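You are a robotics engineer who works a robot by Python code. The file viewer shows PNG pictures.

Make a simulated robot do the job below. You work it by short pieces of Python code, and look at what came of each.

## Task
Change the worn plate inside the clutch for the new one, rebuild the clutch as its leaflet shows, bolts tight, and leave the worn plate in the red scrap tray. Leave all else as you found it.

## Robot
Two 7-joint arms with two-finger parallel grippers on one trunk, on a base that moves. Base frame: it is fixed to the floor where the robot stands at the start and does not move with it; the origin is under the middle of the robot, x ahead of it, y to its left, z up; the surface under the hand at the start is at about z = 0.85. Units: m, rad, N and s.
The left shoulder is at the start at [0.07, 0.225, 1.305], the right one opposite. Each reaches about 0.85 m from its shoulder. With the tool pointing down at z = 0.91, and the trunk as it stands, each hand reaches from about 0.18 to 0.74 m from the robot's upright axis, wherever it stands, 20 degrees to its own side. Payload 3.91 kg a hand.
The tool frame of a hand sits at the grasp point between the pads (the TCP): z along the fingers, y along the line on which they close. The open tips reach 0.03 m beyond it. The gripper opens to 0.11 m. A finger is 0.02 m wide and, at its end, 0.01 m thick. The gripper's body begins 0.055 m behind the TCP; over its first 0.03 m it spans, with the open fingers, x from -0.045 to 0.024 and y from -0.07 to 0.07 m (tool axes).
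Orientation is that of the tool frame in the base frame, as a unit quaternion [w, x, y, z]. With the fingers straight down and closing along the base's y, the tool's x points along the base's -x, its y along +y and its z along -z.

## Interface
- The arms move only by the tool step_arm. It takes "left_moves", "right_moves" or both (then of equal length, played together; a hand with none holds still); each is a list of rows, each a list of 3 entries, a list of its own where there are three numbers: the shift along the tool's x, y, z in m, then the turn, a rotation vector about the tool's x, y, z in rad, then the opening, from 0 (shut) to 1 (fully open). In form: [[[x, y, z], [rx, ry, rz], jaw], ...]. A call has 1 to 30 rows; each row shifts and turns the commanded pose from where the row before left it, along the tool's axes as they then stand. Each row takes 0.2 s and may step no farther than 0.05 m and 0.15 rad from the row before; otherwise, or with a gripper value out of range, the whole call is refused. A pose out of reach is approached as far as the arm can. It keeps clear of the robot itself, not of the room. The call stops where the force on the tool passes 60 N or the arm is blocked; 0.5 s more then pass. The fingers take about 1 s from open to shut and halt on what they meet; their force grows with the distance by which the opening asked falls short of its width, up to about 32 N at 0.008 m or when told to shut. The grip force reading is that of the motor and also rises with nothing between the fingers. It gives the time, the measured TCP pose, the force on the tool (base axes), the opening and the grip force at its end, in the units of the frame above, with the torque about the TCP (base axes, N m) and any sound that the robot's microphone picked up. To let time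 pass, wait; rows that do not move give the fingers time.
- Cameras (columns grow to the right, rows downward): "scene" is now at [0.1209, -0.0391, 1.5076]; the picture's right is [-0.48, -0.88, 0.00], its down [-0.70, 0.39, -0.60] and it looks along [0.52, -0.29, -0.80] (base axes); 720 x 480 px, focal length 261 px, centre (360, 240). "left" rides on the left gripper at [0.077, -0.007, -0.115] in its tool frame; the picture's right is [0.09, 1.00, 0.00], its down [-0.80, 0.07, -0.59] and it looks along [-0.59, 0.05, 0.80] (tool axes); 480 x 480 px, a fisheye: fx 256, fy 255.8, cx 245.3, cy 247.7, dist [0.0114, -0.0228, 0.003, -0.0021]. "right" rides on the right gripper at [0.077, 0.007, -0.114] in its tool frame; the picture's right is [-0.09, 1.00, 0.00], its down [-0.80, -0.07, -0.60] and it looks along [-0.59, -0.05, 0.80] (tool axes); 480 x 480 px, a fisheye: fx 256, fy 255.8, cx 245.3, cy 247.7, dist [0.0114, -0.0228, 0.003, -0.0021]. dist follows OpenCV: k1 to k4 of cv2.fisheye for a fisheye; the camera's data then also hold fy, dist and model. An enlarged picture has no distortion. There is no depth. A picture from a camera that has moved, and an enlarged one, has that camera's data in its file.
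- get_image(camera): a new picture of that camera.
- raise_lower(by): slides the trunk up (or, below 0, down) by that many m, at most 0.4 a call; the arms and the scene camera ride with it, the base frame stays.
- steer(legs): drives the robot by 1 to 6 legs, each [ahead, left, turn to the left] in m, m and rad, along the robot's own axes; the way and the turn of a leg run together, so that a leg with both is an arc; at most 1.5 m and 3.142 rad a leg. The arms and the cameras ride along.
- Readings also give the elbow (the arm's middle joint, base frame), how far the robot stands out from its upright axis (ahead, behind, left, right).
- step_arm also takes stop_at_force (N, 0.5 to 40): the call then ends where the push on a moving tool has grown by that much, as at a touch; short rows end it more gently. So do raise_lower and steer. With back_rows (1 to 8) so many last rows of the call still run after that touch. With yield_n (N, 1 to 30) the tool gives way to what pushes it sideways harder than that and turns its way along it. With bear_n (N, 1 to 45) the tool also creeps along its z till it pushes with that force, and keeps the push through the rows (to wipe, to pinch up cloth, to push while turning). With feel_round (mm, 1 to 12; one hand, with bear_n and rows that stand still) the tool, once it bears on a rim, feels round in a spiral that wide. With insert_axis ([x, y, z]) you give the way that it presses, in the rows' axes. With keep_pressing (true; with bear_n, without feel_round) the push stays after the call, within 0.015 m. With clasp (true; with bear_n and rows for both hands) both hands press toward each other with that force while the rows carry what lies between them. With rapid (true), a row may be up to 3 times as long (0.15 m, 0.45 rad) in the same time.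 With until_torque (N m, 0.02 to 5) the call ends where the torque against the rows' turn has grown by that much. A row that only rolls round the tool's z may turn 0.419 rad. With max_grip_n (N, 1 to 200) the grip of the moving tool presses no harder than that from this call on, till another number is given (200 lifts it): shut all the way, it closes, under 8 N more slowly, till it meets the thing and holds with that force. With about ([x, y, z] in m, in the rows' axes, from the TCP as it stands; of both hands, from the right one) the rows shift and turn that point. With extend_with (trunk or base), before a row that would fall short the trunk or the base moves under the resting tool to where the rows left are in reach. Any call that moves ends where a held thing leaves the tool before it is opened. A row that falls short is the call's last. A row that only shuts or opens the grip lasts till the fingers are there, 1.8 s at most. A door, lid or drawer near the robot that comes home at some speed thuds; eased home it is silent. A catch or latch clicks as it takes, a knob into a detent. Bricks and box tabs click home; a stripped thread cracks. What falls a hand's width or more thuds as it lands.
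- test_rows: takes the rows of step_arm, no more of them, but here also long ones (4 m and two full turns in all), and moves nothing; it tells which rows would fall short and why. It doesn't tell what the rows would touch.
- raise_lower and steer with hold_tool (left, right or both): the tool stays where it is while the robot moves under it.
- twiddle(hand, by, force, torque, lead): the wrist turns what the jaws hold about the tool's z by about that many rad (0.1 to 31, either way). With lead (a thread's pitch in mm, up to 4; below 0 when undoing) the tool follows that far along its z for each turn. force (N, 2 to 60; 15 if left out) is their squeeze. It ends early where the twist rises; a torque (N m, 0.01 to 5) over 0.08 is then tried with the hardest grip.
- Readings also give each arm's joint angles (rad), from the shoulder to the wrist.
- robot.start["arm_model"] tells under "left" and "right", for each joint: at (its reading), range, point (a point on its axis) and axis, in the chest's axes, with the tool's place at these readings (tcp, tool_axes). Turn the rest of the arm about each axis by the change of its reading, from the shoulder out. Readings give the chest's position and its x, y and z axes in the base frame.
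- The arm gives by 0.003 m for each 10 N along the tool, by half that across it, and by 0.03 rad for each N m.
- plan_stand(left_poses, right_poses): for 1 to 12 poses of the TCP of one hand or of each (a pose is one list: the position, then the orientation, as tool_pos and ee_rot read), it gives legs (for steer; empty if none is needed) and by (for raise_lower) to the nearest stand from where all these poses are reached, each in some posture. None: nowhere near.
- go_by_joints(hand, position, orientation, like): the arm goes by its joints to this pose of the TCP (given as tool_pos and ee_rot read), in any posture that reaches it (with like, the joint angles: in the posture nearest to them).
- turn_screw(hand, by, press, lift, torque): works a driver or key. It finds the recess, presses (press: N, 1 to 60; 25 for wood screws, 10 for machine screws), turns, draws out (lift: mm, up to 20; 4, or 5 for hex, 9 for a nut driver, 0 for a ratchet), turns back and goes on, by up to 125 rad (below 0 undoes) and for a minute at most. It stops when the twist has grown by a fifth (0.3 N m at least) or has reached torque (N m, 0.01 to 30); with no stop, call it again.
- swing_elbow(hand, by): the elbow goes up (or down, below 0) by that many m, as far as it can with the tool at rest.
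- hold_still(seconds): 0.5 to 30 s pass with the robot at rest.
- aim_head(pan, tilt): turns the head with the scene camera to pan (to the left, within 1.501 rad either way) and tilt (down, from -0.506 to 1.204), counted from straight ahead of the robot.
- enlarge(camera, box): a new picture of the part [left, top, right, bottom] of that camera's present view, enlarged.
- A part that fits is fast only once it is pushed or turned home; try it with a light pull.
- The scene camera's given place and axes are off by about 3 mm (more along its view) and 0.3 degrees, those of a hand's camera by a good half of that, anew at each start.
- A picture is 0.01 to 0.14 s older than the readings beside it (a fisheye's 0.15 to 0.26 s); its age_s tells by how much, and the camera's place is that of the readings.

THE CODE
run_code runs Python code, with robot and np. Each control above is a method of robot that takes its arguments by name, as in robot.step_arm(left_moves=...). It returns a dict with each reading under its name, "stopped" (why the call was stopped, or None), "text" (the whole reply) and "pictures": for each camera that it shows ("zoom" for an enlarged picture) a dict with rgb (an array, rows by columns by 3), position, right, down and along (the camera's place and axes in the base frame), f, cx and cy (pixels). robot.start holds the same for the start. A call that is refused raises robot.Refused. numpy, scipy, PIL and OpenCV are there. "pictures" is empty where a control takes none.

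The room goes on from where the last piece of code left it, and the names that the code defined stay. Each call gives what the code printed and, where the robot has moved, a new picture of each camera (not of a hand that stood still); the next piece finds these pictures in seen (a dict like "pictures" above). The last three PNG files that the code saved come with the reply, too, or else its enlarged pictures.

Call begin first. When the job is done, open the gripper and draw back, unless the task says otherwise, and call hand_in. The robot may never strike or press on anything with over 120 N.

Request:
begin()

```text
The code runs in /workdir/runs/start0.
time: 0.0
left_tool_pos: [0.5106, -0.0116, 1.176]
left_ee_rot: [0.0, 0.0, 1.0, 0.001]
left_force: [0.2, 0.4, -1.3]
left_ft_torque: [-0.01, 0.01, 0.02]
left_gripper_width: 0.1103
left_finger_force: 0.0
left_joint angles: [2.086, 0.072, -1.869, 1.314, -1.461, 0.557, 2.766]
left_elbow: [0.3344, 0.2265, 1.4472]
right_tool_pos: [0.4092, -0.458, 1.1117]
right_ee_rot: [-0.001, 0.0, 1.0, 0.002]
right_force: [0.5, 0.0, -0.2]
right_ft_torque: [-0.03, -0.01, -0.01]
right_gripper_width: 0.11
right_finger_force: 0.1
right_joint angles: [-0.213, 2.129, 0.023, 1.852, -1.194, 0.459, 2.009]
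right_elbow: [0.1245, -0.4781, 1.4552]
trunk travel left (down, up): [-0.8, 0.14]
robot x, y, heading: [0.0001, 0.0008, -0.005]
stands out: [0.561, 0.265, 0.296, 0.557]
chest position: [0.0055, -0.003, 1.3045]
chest axes: [[1.0, 0.0, -0.0039], [0.0, 1.0, 0.0021], [0.0039, -0.0021, 1.0]]
head pan, tilt: [-0.506, 0.923]
at 0 s; pictures: scene, right, left
```

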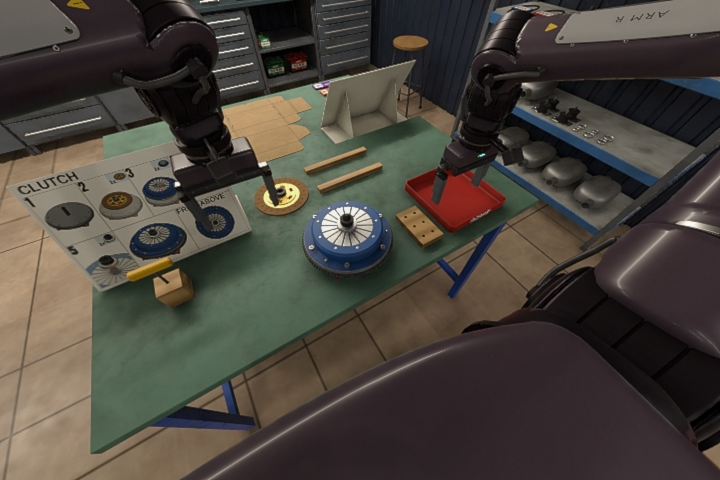

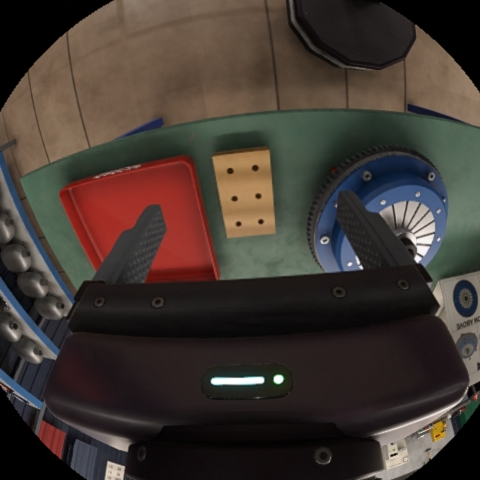

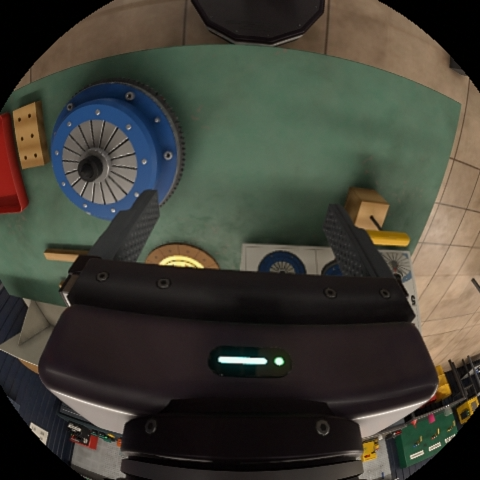

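```python
from PIL import Image
print(robot.start.keys())
print(robot.start['text'])
for k,v in robot.start['pictures'].items():
    print(k,{a:b for a,b in v.items() if a!='rgb'})
print(robot.start['arm_model'])
r=robot.enlarge(camera='scene',box=[0,130,270,310])
print(r['text'])
r=robot.enlarge(camera='scene',box=[240,140,450,290])
r=robot.enlarge(camera='scene',box=[110,240,220,320])
```

```text
dict_keys(['stopped', 'text', 'time', 'left_tool_pos', 'left_ee_rot', 'left_force', 'left_ft_torque', 'left_gripper_width', 'left_finger_force', 'left_joint angles', 'left_elbow', 'right_tool_pos', 'right_ee_rot', 'right_force', 'right_ft_torque', 'right_gripper_width', 'right_finger_force', 'right_joint angles', 'right_elbow', 'trunk travel left (down, up)', 'robot x, y, heading', 'stands out', 'chest position', 'chest axes', 'head pan, tilt', 'pictures', 'arm_model'])
time: 0.0
left_tool_pos: [0.5106, -0.0116, 1.176]
left_ee_rot: [0.0, 0.0, 1.0, 0.001]
left_force: [0.2, 0.4, -1.3]
left_ft_torque: [-0.01, 0.01, 0.02]
left_gripper_width: 0.1103
left_finger_force: 0.0
left_joint angles: [2.086, 0.072, -1.869, 1.314, -1.461, 0.557, 2.766]
left_elbow: [0.3344, 0.2265, 1.4472]
right_tool_pos: [0.4092, -0.458, 1.1117]
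right_ee_rot: [-0.001, 0.0, 1.0, 0.002]
right_force: [0.5, 0.0, -0.2]
right_ft_torque: [-0.03, -0.01, -0.01]
right_gripper_width: 0.11
right_finger_force: 0.1
right_joint angles: [-0.213, 2.129, 0.023, 1.852, -1.194, 0.459, 2.009]
right_elbow: [0.1245, -0.4781, 1.4552]
trunk travel left (down, up): [-0.8, 0.14]
robot x, y, heading: [0.0001, 0.0008, -0.005]
stands out: [0.561, 0.265, 0.296, 0.557]
chest position: [0.0055, -0.003, 1.3045]
chest axes: [[1.0, 0.0, -0.0039], [0.0, 1.0, 0.0021], [0.0039, -0.0021, 1.0]]
head pan, tilt: [-0.506, 0.923]
scene {'position': array([ 0.1209, -0.0391,  1.5076]), 'right': array([-4.842e-01, -8.750e-01,  1.000e-04]), 'down': array([-0.7002,  0.3874, -0.5997]), 'along': array([ 0.5247, -0.2904, -0.8002]), 'f': 261.0, 'cx': 360.0, 'cy': 240.0, 'age_s': 0.021}
right {'position': array([ 0.333 , -0.4517,  1.226 ]), 'right': array([0.0888, 0.996 , 0.001 ]), 'down': array([ 0.8006, -0.0719,  0.5949]), 'along': array([ 0.5927, -0.0519, -0.8038]), 'f': 256.0, 'cx': 245.3, 'cy': 247.7, 'fy': 255.8, 'dist': array([ 0.0114, -0.0228,  0.003 , -0.0021]), 'model': 'fisheye', 'age_s': 0.216}
left {'position': array([ 0.4358, -0.0191,  1.2917]), 'right': array([-8.910e-02,  9.961e-01,  7.000e-04]), 'down': array([0.8003, 0.0712, 0.5954]), 'along': array([ 0.5929,  0.0536, -0.8035]), 'f': 256.0, 'cx': 245.3, 'cy': 247.7, 'fy': 255.8, 'dist': array([ 0.0114, -0.0228,  0.003 , -0.0021]), 'model': 'fisheye', 'age_s': 0.233}
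{'left': {'at': [2.08584, 0.07121, -1.87012, 1.31371, -1.46032, 0.55746, 2.7667], 'range': [[-1.15192, 2.96706], [-0.40143, 2.56563], [-2.56563, 2.56563], [0.03491, 2.51327], [-1.46608, 1.46608], [-2.00713, 2.00713], [-3.00197, 3.00197]], 'point': [[0.0649, 0.1577, 0.0001], [0.0649, 0.2277, 0.0], [0.1428, 0.2342, 0.0445], [0.3288, 0.2303, 0.1439], [0.4639, -0.0211, 0.1297], [0.5013, -0.0068, 0.0663], [0.5017, -0.007, 0.0113]], 'axis': [[0.0, -1.0, 0.0021], [-0.4959, 0.0018, 0.8684], [-0.8662, -0.0721, -0.4945], [0.4557, 0.2924, -0.8408], [-0.7855, -0.3122, -0.5343], [-0.3659, 0.9307, -0.0059], [-0.008, 0.0032, 1.0]], 'slides': [False, False, False, False, False, False, False], 'tcp': [0.5028, -0.0074, -0.1237], 'tool_axes': [[-1.0, 0.0003, -0.008], [0.0004, 1.0, -0.0032], [0.008, -0.0032, -1.0]]}, 'right': {'at': [-0.21293, 2.13, 0.02286, 1.8511, -1.19293, 0.45902, 2.00887], 'range': [[-1.15192, 2.96706], [-0.40143, 2.56563], [-2.56563, 2.56563], [0.03491, 2.51327], [-1.46608, 1.46608], [-2.00713, 2.00713], [-3.00197, 3.00197]], 'point': [[0.0649, -0.1523, 0.0008], [0.0649, -0.2223, 0.0009], [0.0748, -0.2985, 0.0478], [0.1175, -0.476, 0.1534], [0.3854, -0.4223, 0.0696], [0.3999, -0.4526, 0.0026], [0.4003, -0.4528, -0.0524]], 'axis': [[0.0, -1.0, 0.0021], [-0.9782, 0.0004, 0.2075], [0.1101, -0.8466, 0.5207], [0.1536, 0.5321, 0.8326], [0.3774, -0.8103, 0.4482], [0.9055, 0.4244, 0.0048], [0.0068, -0.0031, -1.0]], 'slides': [False, False, False, False, False, False, False], 'tcp': [0.4012, -0.4532, -0.1874], 'tool_axes': [[-1.0, -0.0002, -0.0068], [-0.0002, 1.0, -0.0031], [0.0068, -0.0031, -1.0]]}}
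2.67 times; it has an f, cx and cy of its own
at 0 s; pictures: 002_zoom.png, 003_zoom.png, 004_zoom.png
```

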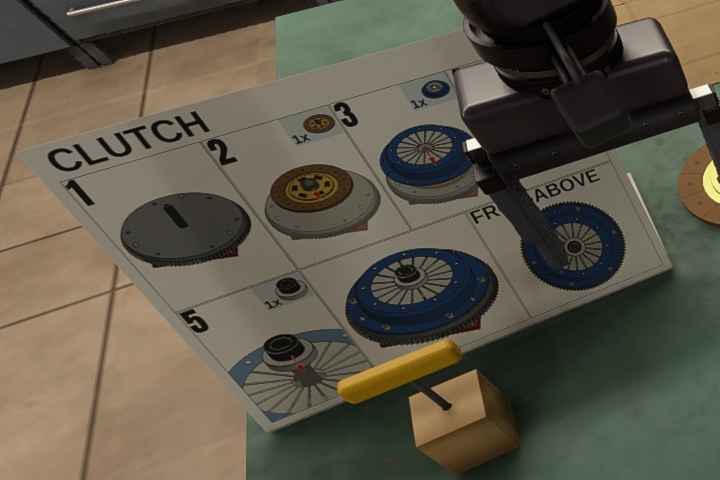

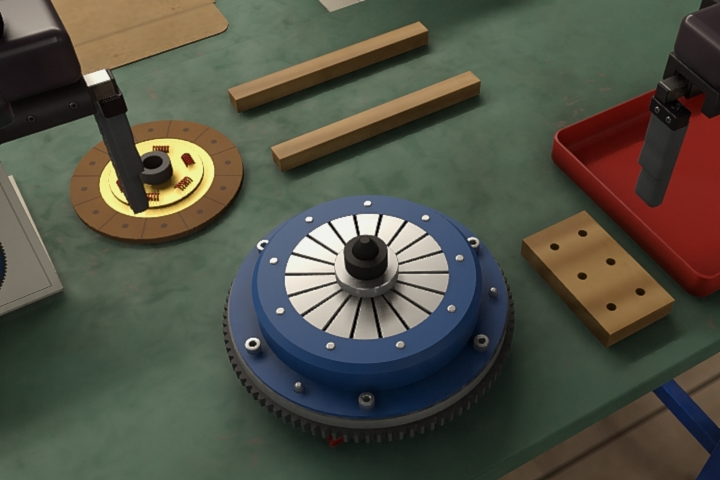

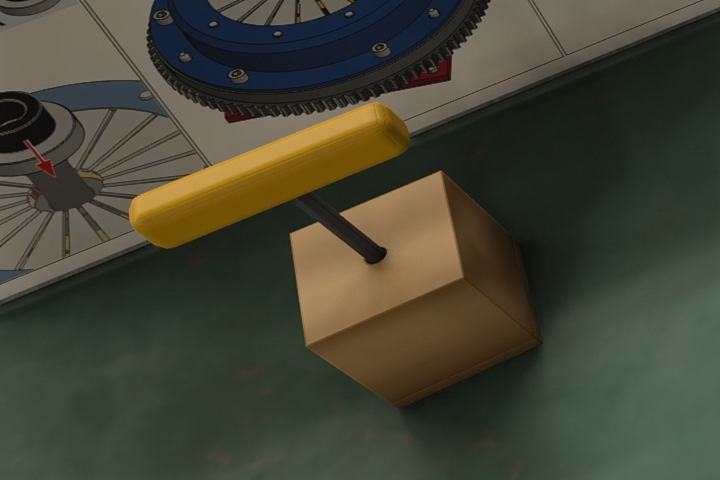

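```python
import time, cv2
from scipy.spatial.transform import Rotation as Rot
S=dict(robot.start)
def upd(r):
    for k,v in r.items():
        if k not in('pictures','text'): S[k]=v
    return r
def q2R(q): return Rot.from_quat([q[1],q[2],q[3],q[0]]).as_matrix()
def R2q(R):
    q=Rot.from_matrix(R).as_quat(); return [float(q[3]),float(q[0]),float(q[1]),float(q[2])]
def pos(h): return np.array(S[h+'_tool_pos'],float)
def rot(h): return q2R(S[h+'_ee_rot'])
JAW={'left':1.0,'right':1.0}
def Rdown(yaw=0.0):
    # yaw: turn about base z from the default (closing along y)
    return Rot.from_euler('z',yaw).as_matrix()@np.diag([-1.,1,-1])
def mkrows(p0,R0,p1,R1,jaw,step=0.04,astep=0.12,n=None):
    p0=np.array(p0,float);p1=np.array(p1,float)
    rv=Rot.from_matrix(R0.T@R1).as_rotvec()
    if n is None: n=int(max(1,np.ceil(np.linalg.norm(p1-p0)/step),np.ceil(np.linalg.norm(rv)/astep)))
    rows=[];R=R0.copy();d=(p1-p0)/n
    for i in range(n):
        rows.append([[float(x) for x in R.T@d],[float(x) for x in rv/n],float(jaw)])
        R=R@Rot.from_rotvec(rv/n).as_matrix()
    return rows
def brief(h,r=None):
    R=rot(h)
    print(h,'t',S.get('time'),'pos',S[h+'_tool_pos'],'z',np.round(R[:,2],3),'yaw %.1f'%np.degrees(np.arctan2(-R[0,1],R[1,1])),'F',S[h+'_force'],'T',S[h+'_ft_torque'],'w',S[h+'_gripper_width'],'gf',S[h+'_finger_force'],'stopped',S.get('stopped'))
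def extra(r):
    # lines of the reply that are not plain readings
    keys=('time:','left_','right_','trunk travel','robot x','stands out','chest ','head pan')
    for l in r['text'].split('\n'):
        if not l.startswith(keys) and not l.startswith('at '): print('   >>',l)
def move(h,p=None,R=None,jaw=None,step=0.04,astep=0.12,quiet=False,**kw):
    if p is None: p=pos(h)
    if R is None: R=rot(h)
    if jaw is not None: JAW[h]=jaw
    rows=mkrows(pos(h),rot(h),p,R,JAW[h],step,astep)
    for i in range(0,len(rows),30):
        r=upd(robot.step_arm(**{h+'_moves':rows[i:i+30]},**kw))
        extra(r)
        if r['stopped']: break
    if not quiet: brief(h)
    return r
def test(h,p,R):
    rv=Rot.from_matrix(rot(h).T@R).as_rotvec()
    r=robot.test_rows(**{h+'_moves':[[[float(x) for x in rot(h).T@(np.array(p)-pos(h))],[float(x) for x in rv],JAW[h]]]})
    print(r['text'])
def ray(c,u,v):
    if c.get('model')=='fisheye':
        K=np.array([[c['f'],0,c['cx']],[0,c['fy'],c['cy']],[0,0,1.]])
        x=(u-c['cx'])/c['f'];y=(v-c['cy'])/c['fy'];td=np.hypot(x,y);th=td;k=c['dist']
        for _ in range(20):
            th=td/(1+k[0]*th**2+k[1]*th**4+k[2]*th**6+k[3]*th**8)
        s=np.sin(th)/max(td,1e-9)
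        d=c['right']*x*s+c['down']*y*s+c['along']*np.cos(th)
    else:
        d=c['right']*(u-c['cx'])/c['f']+c['down']*(v-c['cy'])/c.get('fy',c['f'])+c['along']
    return d/np.linalg.norm(d)
def onz(c,u,v,z):
    d=ray(c,u,v);return c['position']+d*(z-c['position'][2])/d[2]
def proj(c,P):
    P=np.array(P,float);d=P-c['position']
    x=d@c['right'];y=d@c['down'];z=d@c['along']
    if c.get('model')=='fisheye':
        r=np.hypot(x,y);th=np.arctan2(r,z);k=c['dist']
        td=th*(1+k[0]*th**2+k[1]*th**4+k[2]*th**6+k[3]*th**8)
        return np.stack([c['cx']+c['f']*td*x/np.maximum(r,1e-12),c['cy']+c['fy']*td*y/np.maximum(r,1e-12)],-1)
    return np.stack([c['cx']+c['f']*x/z,c['cy']+c.get('fy',c['f'])*y/z],-1)
def tri(obs):
    A=np.zeros((3,3));b=np.zeros(3)
    for c,u,v in obs:
        d=ray(c,u,v);M=np.eye(3)-np.outer(d,d);A+=M;b+=M@c['position']
    P=np.linalg.solve(A,b)
    res=[np.linalg.norm(np.cross(P-c['position'],ray(c,u,v))) for c,u,v in obs]
    return P,np.round(res,4)
def img(cam):
    r=robot.get_image(camera=cam);return list(r['pictures'].values())[0]
def zoom(cam,box):
    r=robot.enlarge(camera=cam,box=[int(x) for x in box]);return r['pictures']['zoom']
def save(c,name): Image.fromarray(c['rgb'] if isinstance(c,dict) else c).save(name)
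c0=robot.start['pictures']
for n,(u,v) in dict(clutch=(348,240),plate=(282,196),block=(420,226),tray=(455,195),key=(172,295),bar1=(336,160),bar2=(350,177),leafL=(100,291),leafR=(252,230)).items():
    print(n,onz(c0['scene'],u,v,0.86).round(3))
r=move('left',[0.40,0.25,1.22],Rdown(0))
z1=zoom('scene',[0,125,270,305])
```

```text
clutch [ 0.564 -0.242  0.86 ]
plate [ 0.85  -0.126  0.86 ]
block [ 0.501 -0.471  0.86 ]
tray [ 0.557 -0.667  0.86 ]
key [0.628 0.255 0.86 ]
bar1 [ 0.944 -0.384  0.86 ]
bar2 [ 0.825 -0.385  0.86 ]
leafL [0.735 0.425 0.86 ]
leafR [0.747 0.008 0.86 ]
   >> left joints allow a turn about the tool's z of: [5.585, -0.349]
left t 2.1 pos [0.4001, 0.2502, 1.2192] z [ 0.  0. -1.] yaw -0.0 F [-0.2, 0.1, 1.0] T [-0.01, 0.0, 0.02] w 0.1103 gf 0.1 stopped None
at 2 s; pictures: scene, left, 006_zoom.png
```

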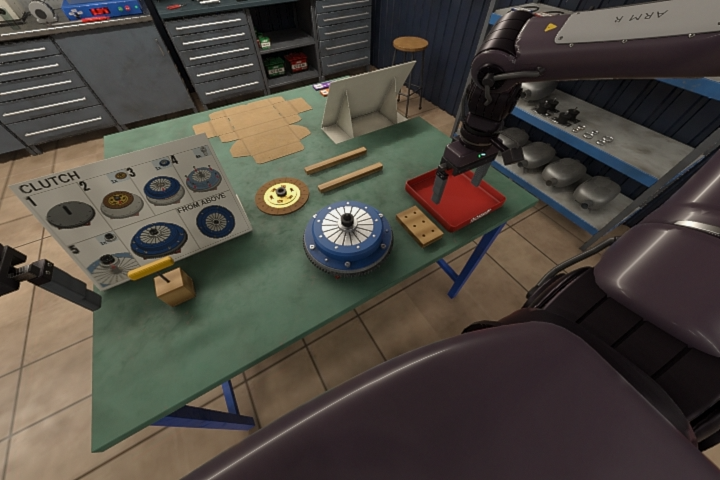

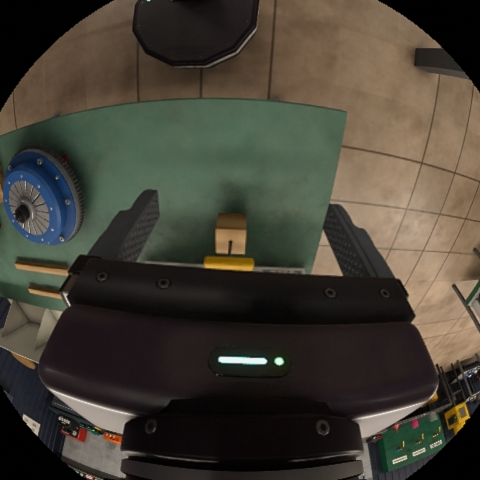

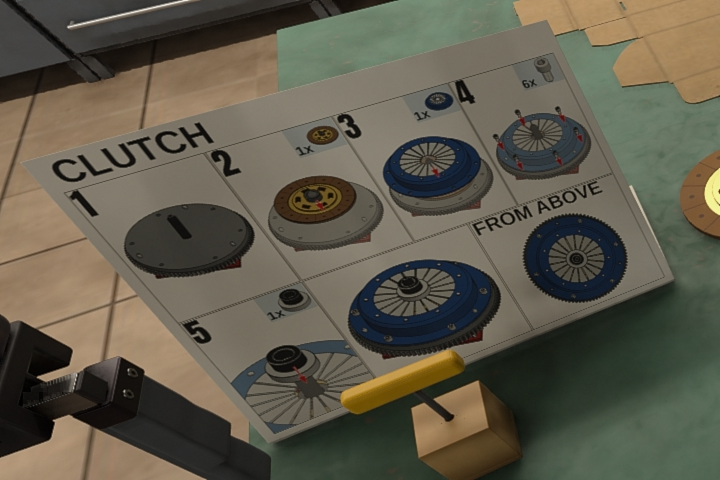

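```python
z1=zoom('scene',[35,160,155,240])
z2=zoom('scene',[125,135,245,215])
z3=zoom('scene',[125,190,245,270])
```

```text
at 2 s; pictures: 008_zoom.png, 009_zoom.png, 010_zoom.png
```

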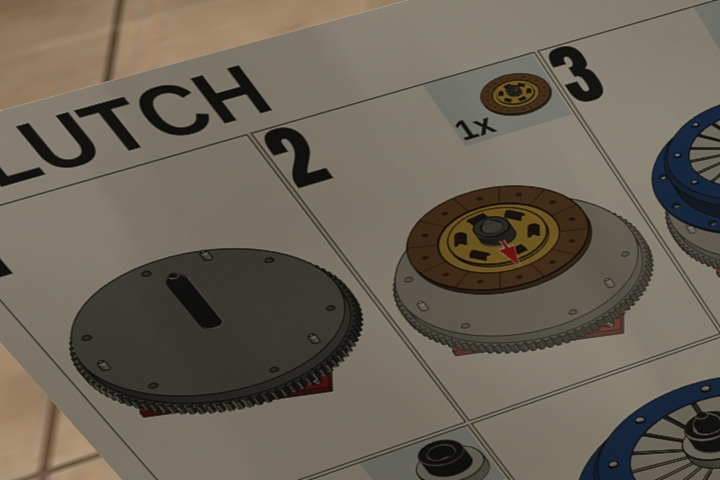

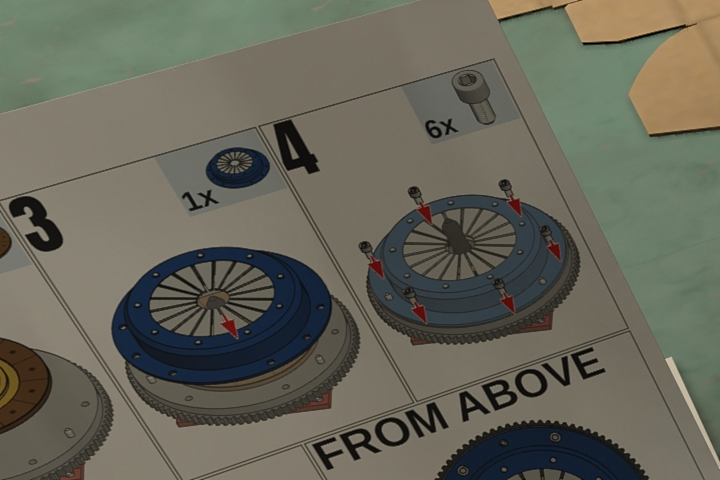

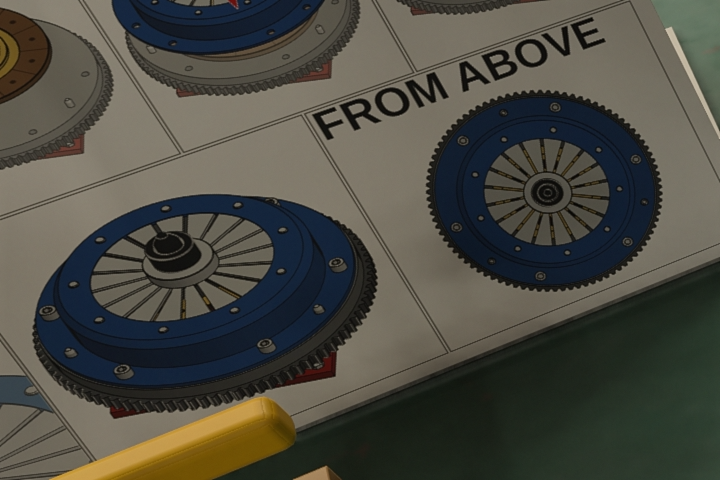

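```python
zs=zoom('scene',[288,198,408,288]);print(zs['rgb'].shape,{a:b for a,b in zs.items() if a!='rgb'})
r=move('right',[0.56,-0.24,1.13],Rdown(0))
zr=zoom('right',[140,60,340,260]);print(zr['rgb'].shape,{a:b for a,b in zr.items() if a!='rgb'})
```

```text
(480, 720, 3) {'position': array([ 0.1188, -0.0357,  1.5073]), 'right': array([-0.4842, -0.875 ,  0.0013]), 'down': array([-0.6993,  0.3861, -0.6015]), 'along': array([ 0.5258, -0.2922, -0.7988]), 'f': 1392.1, 'cx': 424.0, 'cy': 224.0, 'age_s': 0.05}
   >> right joints allow a turn about the tool's z of: [0.698, -5.236]
right t 4.6 pos [0.5618, -0.24, 1.1314] z [ 0.002 -0.006 -1.   ] yaw 0.1 F [0.4, 0.4, 0.4] T [-0.02, -0.01, -0.02] w 0.11 gf 0.0 stopped None
(480, 480, 3) {'position': array([ 0.4852, -0.2323,  1.2456]), 'right': array([ 0.0894,  0.996 , -0.007 ]), 'down': array([ 0.8007, -0.0676,  0.5952]), 'along': array([ 0.5924, -0.0589, -0.8036]), 'f': 463.5, 'cx': 254.5, 'cy': 455.0, 'age_s': 0.193}
at 5 s; pictures: scene, right, 011_zoom.png, 013_zoom.png
```

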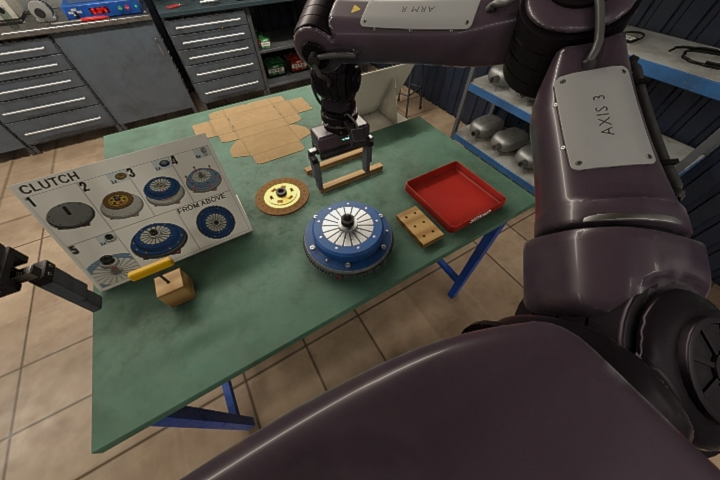

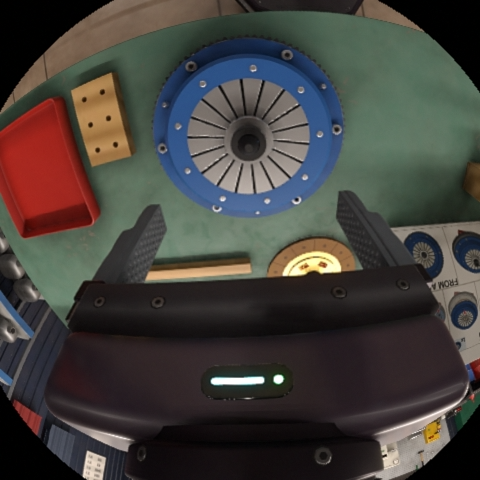

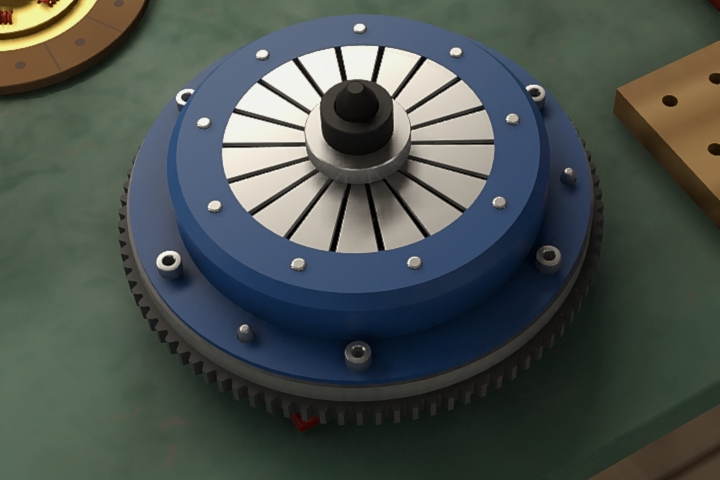

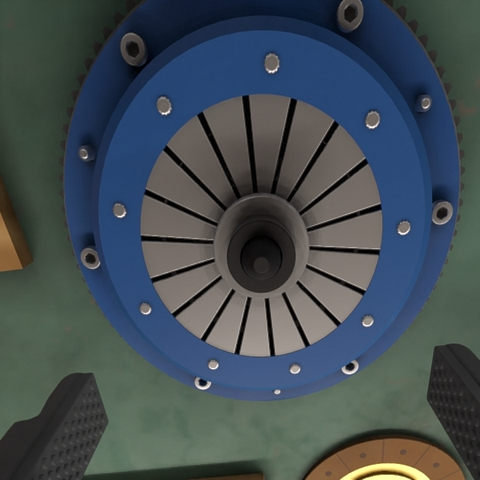

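```python
pairs=dict(A=((169,260),(441,212)),B=((357,351),(350,12)),C=((548,256),(133,48)),D=((535,92),(91,258)),E=((186,96),(350,368)),
d1=((245,329),(426,102)),d2=((570,172),(83,153)),top=((355,88),(261,264)))
for i,(a,b) in enumerate(zip([(298,264),(414,262),(499,202),(513,119),(456,52),(360,28),(262,55),(204,123),(215,206)],[(373,119),(272,62),(164,105),(120,211),(146,309),(213,365),(294,369),(367,321),(404,228)])):
    pairs['r%d'%i]=(a,b)
P={}
for k,(a,b) in pairs.items():
    P[k],res=tri([(zs,*a),(zr,*b)]);print(k,P[k].round(4),res)
C=np.mean([P['r%d'%i] for i in range(9)],0);print(C)
for k in P: print(k,'r %.4f ang %.1f'%(np.hypot(*(P[k]-C)[:2]),np.degrees(np.arctan2(*(P[k]-C)[1::-1]))))
```

```text
A [ 0.5455 -0.1234  0.9238] [0.0005 0.0005]
B [ 0.4494 -0.1827  0.9252] [0.0005 0.0005]
C [ 0.4529 -0.2949  0.9253] [0.0004 0.0004]
D [ 0.5519 -0.3476  0.927 ] [0. 0.]
E [ 0.6479 -0.176   0.9221] [0.0003 0.0003]
d1 [ 0.4892 -0.1399  0.9231] [0. 0.]
d2 [ 0.4955 -0.3357  0.9238] [0.0004 0.0004]
top [ 0.5495 -0.236   0.9912] [0.0006 0.0006]
r0 [ 0.4936 -0.1737  0.9503] [0.0002 0.0002]
r1 [ 0.4667 -0.2239  0.9512] [0.0004 0.0004]
r2 [ 0.4784 -0.2794  0.9515] [0.0004 0.0004]
r3 [ 0.5237 -0.3148  0.9503] [0.0002 0.0002]
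r4 [ 0.5805 -0.3126  0.9507] [0.0004 0.0004]
r5 [ 0.624  -0.2755  0.9489] [0.0004 0.0004]
r6 [ 0.6332 -0.2192  0.9469] [0.0007 0.0007]
r7 [ 0.6018 -0.1705  0.9483] [0.0003 0.0003]
r8 [ 0.547  -0.1526  0.9496] [0. 0.]
[ 0.54986659 -0.23581619  0.9497418 ]
A r 0.1125 ang 92.2
B r 0.1136 ang 152.1
C r 0.1135 ang -148.6
D r 0.1118 ang -89.0
E r 0.1149 ang 31.4
d1 r 0.1135 ang 122.3
d2 r 0.1137 ang -118.6
top r 0.0004 ang -159.1
r0 r 0.0838 ang 132.1
r1 r 0.0841 ang 171.8
r2 r 0.0837 ang -148.6
r3 r 0.0833 ang -108.3
r4 r 0.0827 ang -68.3
r5 r 0.0841 ang -28.2
r6 r 0.0849 ang 11.3
r7 r 0.0835 ang 51.5
r8 r 0.0833 ang 92.0
at 5 s; pictures: none, as the robot has not moved
```

```python
sc=img('scene')
for n,(u,v) in dict(fl=(91,451),fr=(540,202),bl=(104,135),br=(415,116)).items(): print(n,onz(sc,u,v,0.85).round(3))
zk_s=zoom('scene',[110,240,230,320])
zp_s=zoom('scene',[240,160,330,220])
r=move('left',[0.62,0.25,1.12],Rdown(0))
zk_l=zoom('left',[160,60,320,220])
```

```text
fl [0.355 0.436 0.85 ]
fr [ 0.392 -0.917  0.85 ]
bl [1.626 0.447 0.85 ]
br [ 1.089 -0.881  0.85 ]
   >> left joints allow a turn about the tool's z of: [5.236, -0.873]
left t 7.0 pos [0.6186, 0.2495, 1.1211] z [ 0.002 -0.002 -1.   ] yaw 0.1 F [-0.2, 0.4, 0.6] T [0.0, -0.03, 0.01] w 0.1103 gf 0.1 stopped None
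at 7 s; pictures: scene, left, 016_zoom.png, 017_zoom.png, 019_zoom.png
```

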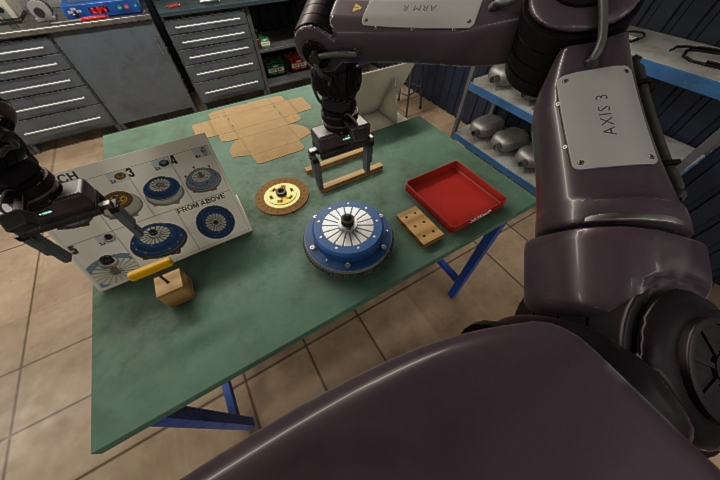

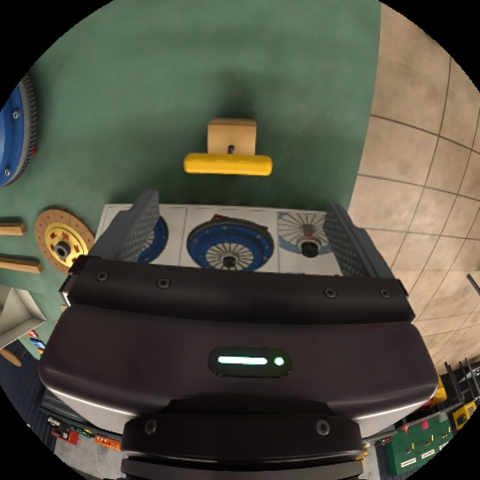

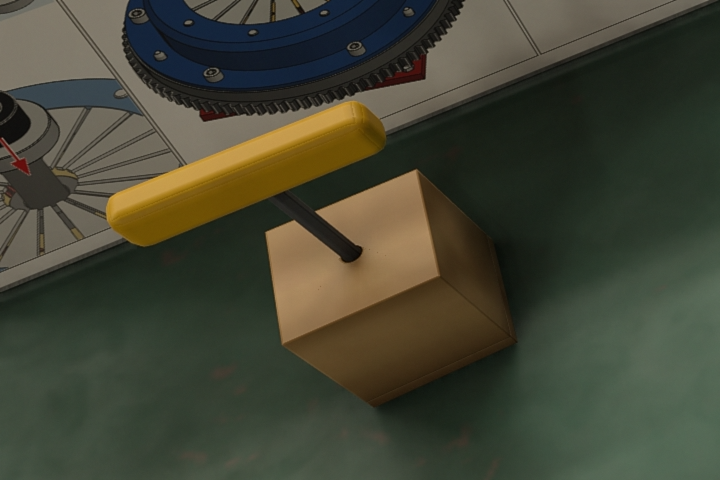

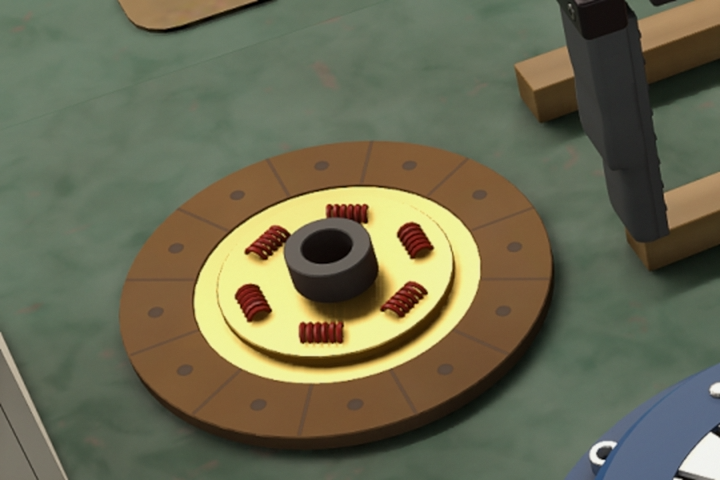

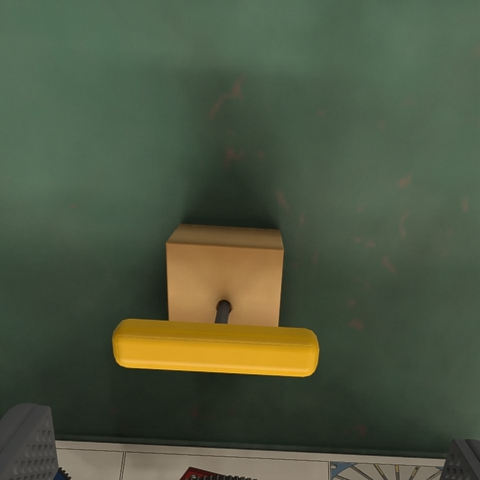

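```python
for k,(a,b) in dict(hole=((351,254),(224,307)),c_nl=((283,345),(283,250)),c_nr=((439,276),(167,242)),b_nl=((375,406),(279,230)),b_nr=((517,341),(181,225)),
   endL=((113,214),(317,355)),endR=((380,122),(114,346))).items():
    p,res=tri([(zk_s,*a),(zk_l,*b)]);print(k,p.round(4),res)
print('plate',onz(zp_s,336,290,0.858),onz(zp_s,120,312,0.858),onz(zp_s,552,262,0.858),onz(zp_s,327,244,0.885))
# side view of the clutch with the left hand: camera looking toward -y, low
def Rcam(h,look,up=(0,0,1),flip=False):
    # tool rotation such that the hand camera looks along `look`
    cr=np.array([0.09 if h=='left' else -0.09,1,0.]);ca=np.array([-0.59,0.05 if h=='left' else -0.05,0.80]);cr/=np.linalg.norm(cr);ca/=np.linalg.norm(ca)
    cd=np.cross(ca,cr);M=np.stack([cr,cd,ca],1)
    a=np.array(look,float);a/=np.linalg.norm(a);r=np.cross(a,up);r/=np.linalg.norm(r)
    if flip:r=-r
    d=np.cross(a,r);return np.stack([r,d,a],1)@M.T
R=Rdown(np.radians(-90))
r=move('left',[0.55,0.10,1.12],R)
r=move('left',[0.55,0.02,0.93],R)
zz=zoom('left',[140,130,340,330])
```

```text
hole [0.6244 0.2337 0.9195] [0.0013 0.0013]
c_nl [0.5948 0.2621 0.9176] [0.0018 0.0018]
c_nr [0.5966 0.2035 0.9183] [0.0011 0.0011]
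b_nl [0.5949 0.2618 0.8536] [0.0015 0.0015]
b_nr [0.5977 0.2034 0.8529] [0.0012 0.0012]
endL [0.6219 0.2762 0.993 ] [0.0006 0.0006]
endR [0.6283 0.1887 0.9834] [0.0015 0.0015]
plate [ 0.85244005 -0.12438058  0.858     ] [ 0.88497539 -0.03646417  0.858     ] [ 0.82292244 -0.2154495   0.858     ] [ 0.85149163 -0.12663009  0.885     ]
   >> left joints allow a turn about the tool's z of: [4.363, -1.92]
left t 10.8 pos [0.5498, 0.0991, 1.1215] z [-0.001 -0.004 -1.   ] yaw -90.3 F [-0.4, -0.1, -0.4] T [0.01, 0.01, -0.02] w 0.1103 gf 0.2 stopped None
   >> left joints allow a turn about the tool's z of: [4.363, -2.094]
left t 12.7 pos [0.5505, 0.0208, 0.93] z [ 0.003  0.003 -1.   ] yaw -89.8 F [1.6, -0.3, -0.2] T [0.03, 0.0, -0.01] w 0.1103 gf 0.0 stopped None
at 13 s; pictures: scene, left, 023_zoom.png
```

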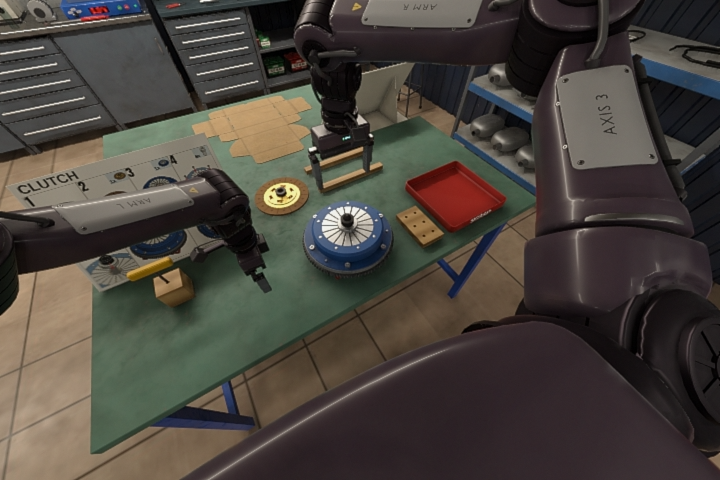

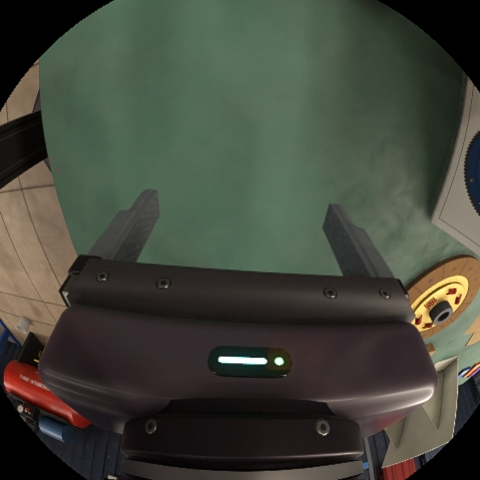

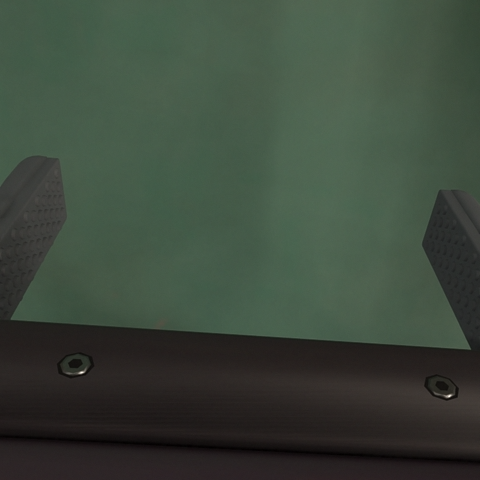

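```python
R=Rot.from_euler('x',-np.radians(58)).as_matrix()@Rdown(np.radians(-90));print(R)
test('left',[0.53,-0.03,0.96],R)
r=move('left',[0.53,0.0,0.99],Rdown(np.radians(-90)))
r=move('left',[0.53,-0.03,0.96],R)
zz=zoom('left',[140,100,340,300])
```

```text
[[-2.22044605e-16  1.00000000e+00  0.00000000e+00]
 [ 5.29919264e-01  1.17665714e-16 -8.48048096e-01]
 [-8.48048096e-01 -1.88304504e-16 -5.29919264e-01]]
every row is in reach
   >> left joints allow a turn about the tool's z of: [4.538, -1.92]
left t 13.5 pos [0.5308, 0.0023, 0.9902] z [ 0.001 -0.004 -1.   ] yaw -90.3 F [0.6, -0.2, -0.2] T [0.0, 0.0, -0.02] w 0.1103 gf 0.0 stopped None
   >> left joints allow a turn about the tool's z of: [4.538, -2.793]
left t 15.7 pos [0.5278, -0.0311, 0.9598] z [-0.006 -0.844 -0.537] yaw -90.2 F [1.1, 0.3, 1.2] T [0.0, -0.02, 0.02] w 0.1103 gf 0.0 stopped None
at 16 s; pictures: scene, left, 028_zoom.png
```

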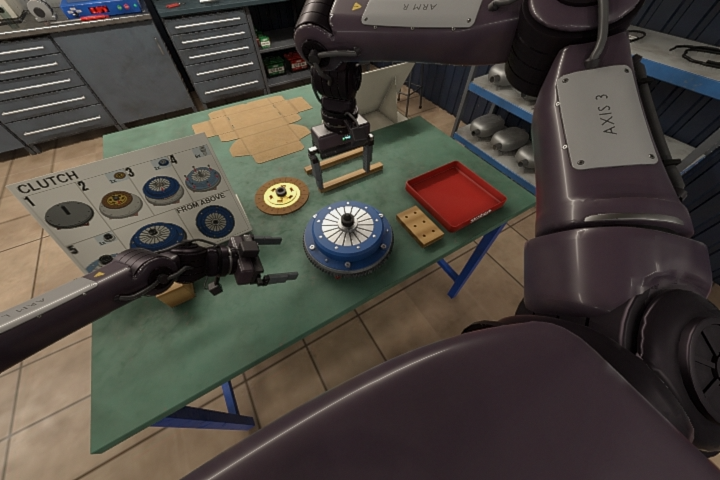

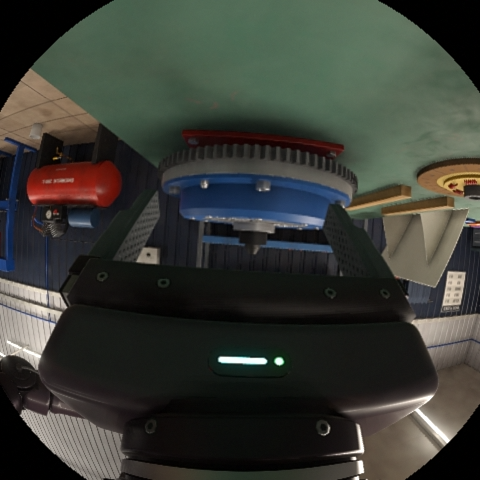

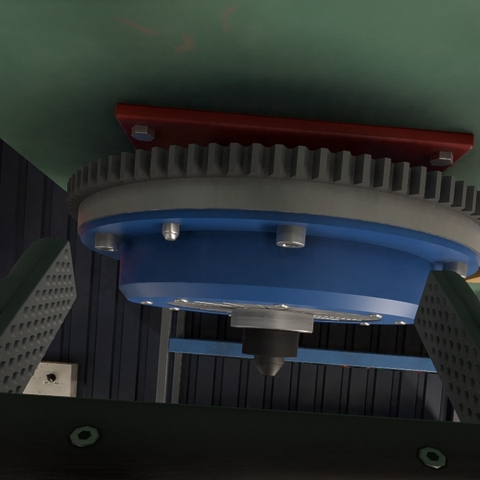

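```python
zside=zz
C=np.array([0.550,-0.236])
def ony(c,u,v,y):
    d=ray(c,u,v);return c['position']+d*(y-c['position'][1])/d[1]
def oncyl(c,u,v,r,C=C):
    d=ray(c,u,v);o=c['position'][:2]-C;a=d[:2]@d[:2];b=2*o@d[:2];cc=o@o-r*r
    t=(-b-np.sqrt(b*b-4*a*cc))/2/a;return c['position']+t*d
def silh(c,u,v,C=C):
    d=ray(c,u,v);o=c['position'][:2]-C;t=-(o@d[:2])/(d[:2]@d[:2]);p=c['position']+t*d
    return np.round([np.hypot(*(p[:2]-C)),p[2]],4)
print(zside['position'])
for n,(u,v) in dict(tip=(269,376),shaftL=(254,360),shaftR=(285,363),blkL=(243,350),blkR=(297,355),blkLb=(243,329),silL=(231,322),silR=(313,330),silLb=(231,311),domeL=(119,288),domeLb=(121,262),chamfL=(128,299),flangeL=(78,234),teethL=(67,195)).items(): print(n,silh(zside,u,v))
for n,(u,v,r) in dict(flangetop=(290,221,0.125),flangebot=(290,211,0.125),teethtop=(290,178,0.128),boltbot=(291,227,0.120),bolttop=(291,243,0.120),walltop=(290,286,0.098),dow_top=(170,240,0.1135),dow_bot=(170,223,0.116)).items(): print(n,oncyl(zside,u,v,r).round(4))
za=zoom('left',[215,160,295,260])
zb=zoom('left',[160,150,240,230])
```

```text
[0.523  0.1067 0.9559]
tip [0.0016 0.9878]
shaftL [0.0094 0.9778]
shaftR [0.0116 0.9781]
blkL [0.0173 0.9717]
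blkR [0.0191 0.972 ]
blkLb [0.0184 0.9576]
silL [0.0268 0.9536]
silR [0.0282 0.9545]
silLb [0.0273 0.9464]
domeL [0.0995 0.9385]
domeLb [0.0993 0.9226]
chamfL [0.0937 0.9447]
flangeL [0.1247 0.9102]
teethL [0.1319 0.8896]
flangetop [ 0.5446 -0.1111  0.9102]
flangebot [ 0.5442 -0.1111  0.9061]
teethtop [ 0.5428 -0.1082  0.8935]
boltbot [ 0.5457 -0.1161  0.9117]
bolttop [ 0.5463 -0.1161  0.9185]
walltop [ 0.5498 -0.138   0.9349]
dow_top [ 0.4916 -0.1387  0.9183]
dow_bot [ 0.4915 -0.1359  0.911 ]
at 16 s; pictures: 030_zoom.png, 031_zoom.png
```

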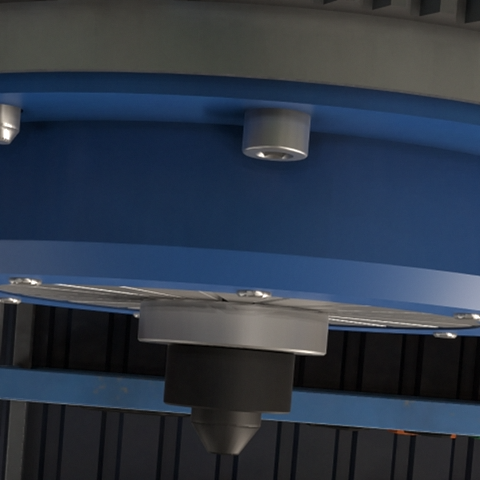

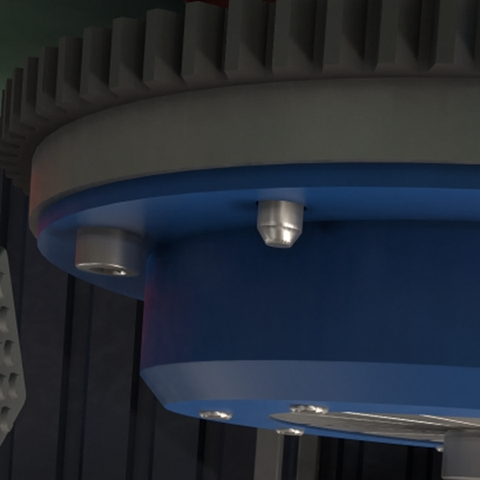

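```python
r=move('left',[0.50,0.0,1.06],R)
r=move('left',[0.46,0.15,1.12],Rdown(np.radians(0)))
r=move('right',[0.46,-0.30,1.13],Rdown(0))
r=upd(robot.steer(legs=[[0.05,-0.16,0.005]]));print(r['text'])
r=upd(robot.aim_head(pan=-0.15,tilt=1.0))
```

```text
>> left joints allow a turn about the tool's z of: [4.538, -2.094]
left t 16.8 pos [0.5006, -0.0003, 1.0593] z [ 0.005 -0.849 -0.528] yaw -89.7 F [0.5, -0.9, 0.2] T [0.03, 0.03, -0.02] w 0.1103 gf 0.0 stopped None
   >> left joints allow a turn about the tool's z of: [5.934, -0.175]
left t 20.8 pos [0.4592, 0.1501, 1.1204] z [ 0.004  0.    -1.   ] yaw 0.1 F [-0.4, 0.9, -0.5] T [0.0, -0.05, 0.01] w 0.1103 gf 0.1 stopped None
   >> right joints allow a turn about the tool's z of: [0.524, -5.585]
right t 22.5 pos [0.4576, -0.3019, 1.131] z [-0.     0.002 -1.   ] yaw 0.1 F [0.6, 0.4, -0.2] T [-0.01, -0.01, 0.03] w 0.11 gf 0.0 stopped None
time: 24.6
left_tool_pos: [0.51, -0.0091, 1.1201]
left_ee_rot: [0.002, -0.002, 1.0, 0.0]
left_force: [-0.1, 0.3, 0.3]
left_ft_torque: [-0.03, 0.02, 0.0]
left_gripper_width: 0.1103
left_finger_force: 0.1
left_joint angles: [2.135, 0.628, -2.005, 1.899, -1.339, 0.389, 2.791]
left_elbow: [0.339, 0.2296, 1.4341]
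right_tool_pos: [0.5118, -0.4609, 1.1292]
right_ee_rot: [-0.001, -0.002, 1.0, 0.0]
right_force: [0.1, 0.4, 0.2]
right_ft_torque: [0.0, -0.03, 0.0]
right_gripper_width: 0.11
right_finger_force: 0.0
right_joint angles: [-0.663, 2.265, 0.679, 1.906, -1.276, 0.459, 2.419]
right_elbow: [0.2557, -0.6017, 1.4538]
trunk travel left (down, up): [-0.8, 0.14]
robot x, y, heading: [0.0519, -0.1626, 0.003]
stands out: [0.511, 0.265, 0.458, 0.531]
chest position: [0.0572, -0.1614, 1.3048]
chest axes: [[1.0, 0.0033, -0.0044], [-0.0033, 1.0, 0.0014], [0.0044, -0.0014, 1.0]]
head pan, tilt: [-0.506, 0.923]
at 26 s; pictures: scene, right, left
```

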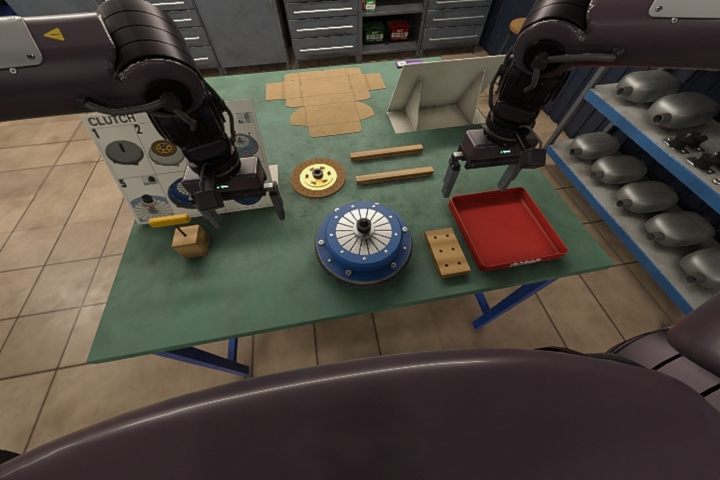

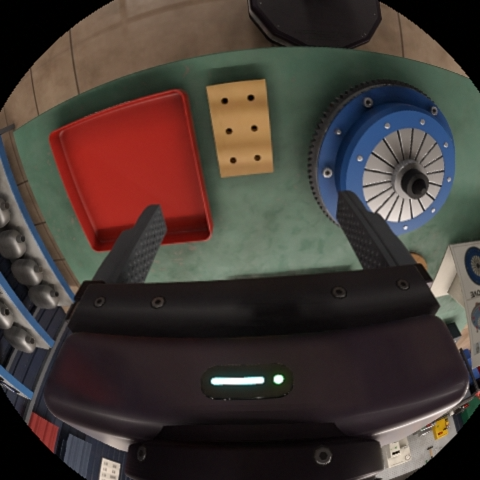

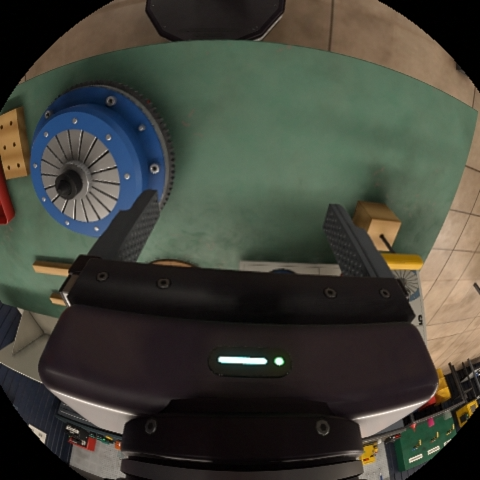

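```python
r=move('left',[0.50,0.15,1.14],Rdown(0),quiet=True)
def zoomat(cam,P,half):
    c=img(cam);u,v=proj(c,P);W=720 if cam=='scene' else 480
    hx=half*1.5 if cam=='scene' else half
    u=float(np.clip(u,hx,W-hx));v=float(np.clip(v,half,480-half))
    z=zoom(cam,[round(u-hx),round(v-half),round(u+hx),round(v+half)])
    if cam!='scene': z['tp']=pos(cam);z['tR']=rot(cam)
    z['cam']=cam
    return z
def still(s=0.5): return upd(robot.hold_still(seconds=s))
views={'right':[],'left':[]}
def calview(h,yaw,off,z,tilt=0):
    R=Rdown(np.radians(yaw))@Rot.from_euler('y',np.radians(tilt)).as_matrix()
    p=np.array([*C,z])+Rdown(np.radians(yaw))@np.array([off[0],off[1],0])
    r=move(h,p,R,quiet=True);still()
    v=zoomat(h,[*C,0.945],105 if z>1.1 else 120);views[h].append(v);return v
for yaw,off,z in [(0,(0,0),1.12),(0,(-0.02,0.08),1.16),(60,(0,0),1.08),(120,(0,-0.05),1.12),(180,(0,0),1.08),(240,(0,0.0),1.12),(180,(0.02,0.06),1.16),(90,(-0.03,-0.06),1.10)]:
    calview('right',yaw,off,z)
def sheet(ims,name,cols=4,size=360):
    ims=[cv2.resize(i['rgb'] if isinstance(i,dict) else i,(size,size),interpolation=cv2.INTER_AREA) for i in ims]
    while len(ims)%cols: ims.append(np.zeros_like(ims[0]))
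    save(np.vstack([np.hstack(ims[i:i+cols]) for i in range(0,len(ims),cols)]),name)
sheet(views['right'],'s.png')
```

```text
>> left joints allow a turn about the tool's z of: [5.411, -0.524]
   >> right hand out of reach, approached as far as the arm can: row 5 (row 5: joint 1, 2, 5 at its end (1 is at the shoulder); short by 0.027 m and 0.0 rad)
   >> right joints allow a turn about the tool's z of: [0.175, -5.585]
   >> right hand out of reach, approached as far as the arm can: row 1 (row 1: joint 1, 2, 5 at its end (1 is at the shoulder); short by 0.036 m and 0.0 rad)
   >> right joints allow a turn about the tool's z of: [0.175, -5.585]
   >> right hand out of reach, approached as far as the arm can: row 1 (row 1: joint 1, 2, 5 at its end (1 is at the shoulder); short by 0.005 m and 0.052 rad)
   >> right joints allow a turn about the tool's z of: [0.349, -5.585]
   >> right hand out of reach, approached as far as the arm can: row 1 (row 1: joint 1, 2, 5 at its end (1 is at the shoulder); short by 0.005 m and 0.052 rad)
   >> right joints allow a turn about the tool's z of: [0.349, -5.585]
   >> right hand out of reach, approached as far as the arm can: row 2 (row 2: joint 1, 2, 5 at its end (1 is at the shoulder); short by 0.003 m and 0.052 rad)
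   >> right joints allow a turn about the tool's z of: [0.524, -5.411]
   >> right hand out of reach, approached as far as the arm can: row 2 (row 2: joint 1, 2, 5 at its end (1 is at the shoulder); short by 0.003 m and 0.052 rad)
   >> right joints allow a turn about the tool's z of: [0.349, -5.585]
   >> right hand out of reach, approached as far as the arm can: row 6 (row 6: joint 1, 2, 5 at its end (1 is at the shoulder); short by 0.003 m and 0.052 rad)
   >> right joints allow a turn about the tool's z of: [1.047, -4.887]
   >> right hand out of reach, approached as far as the arm can: row 1 (row 1: joint 1, 2, 5 at its end (1 is at the shoulder); short by 0.015 m and 0.105 rad)
   >> right joints allow a turn about the tool's z of: [1.047, -4.887]
at 39 s; pictures: scene, right, left, s.png
```

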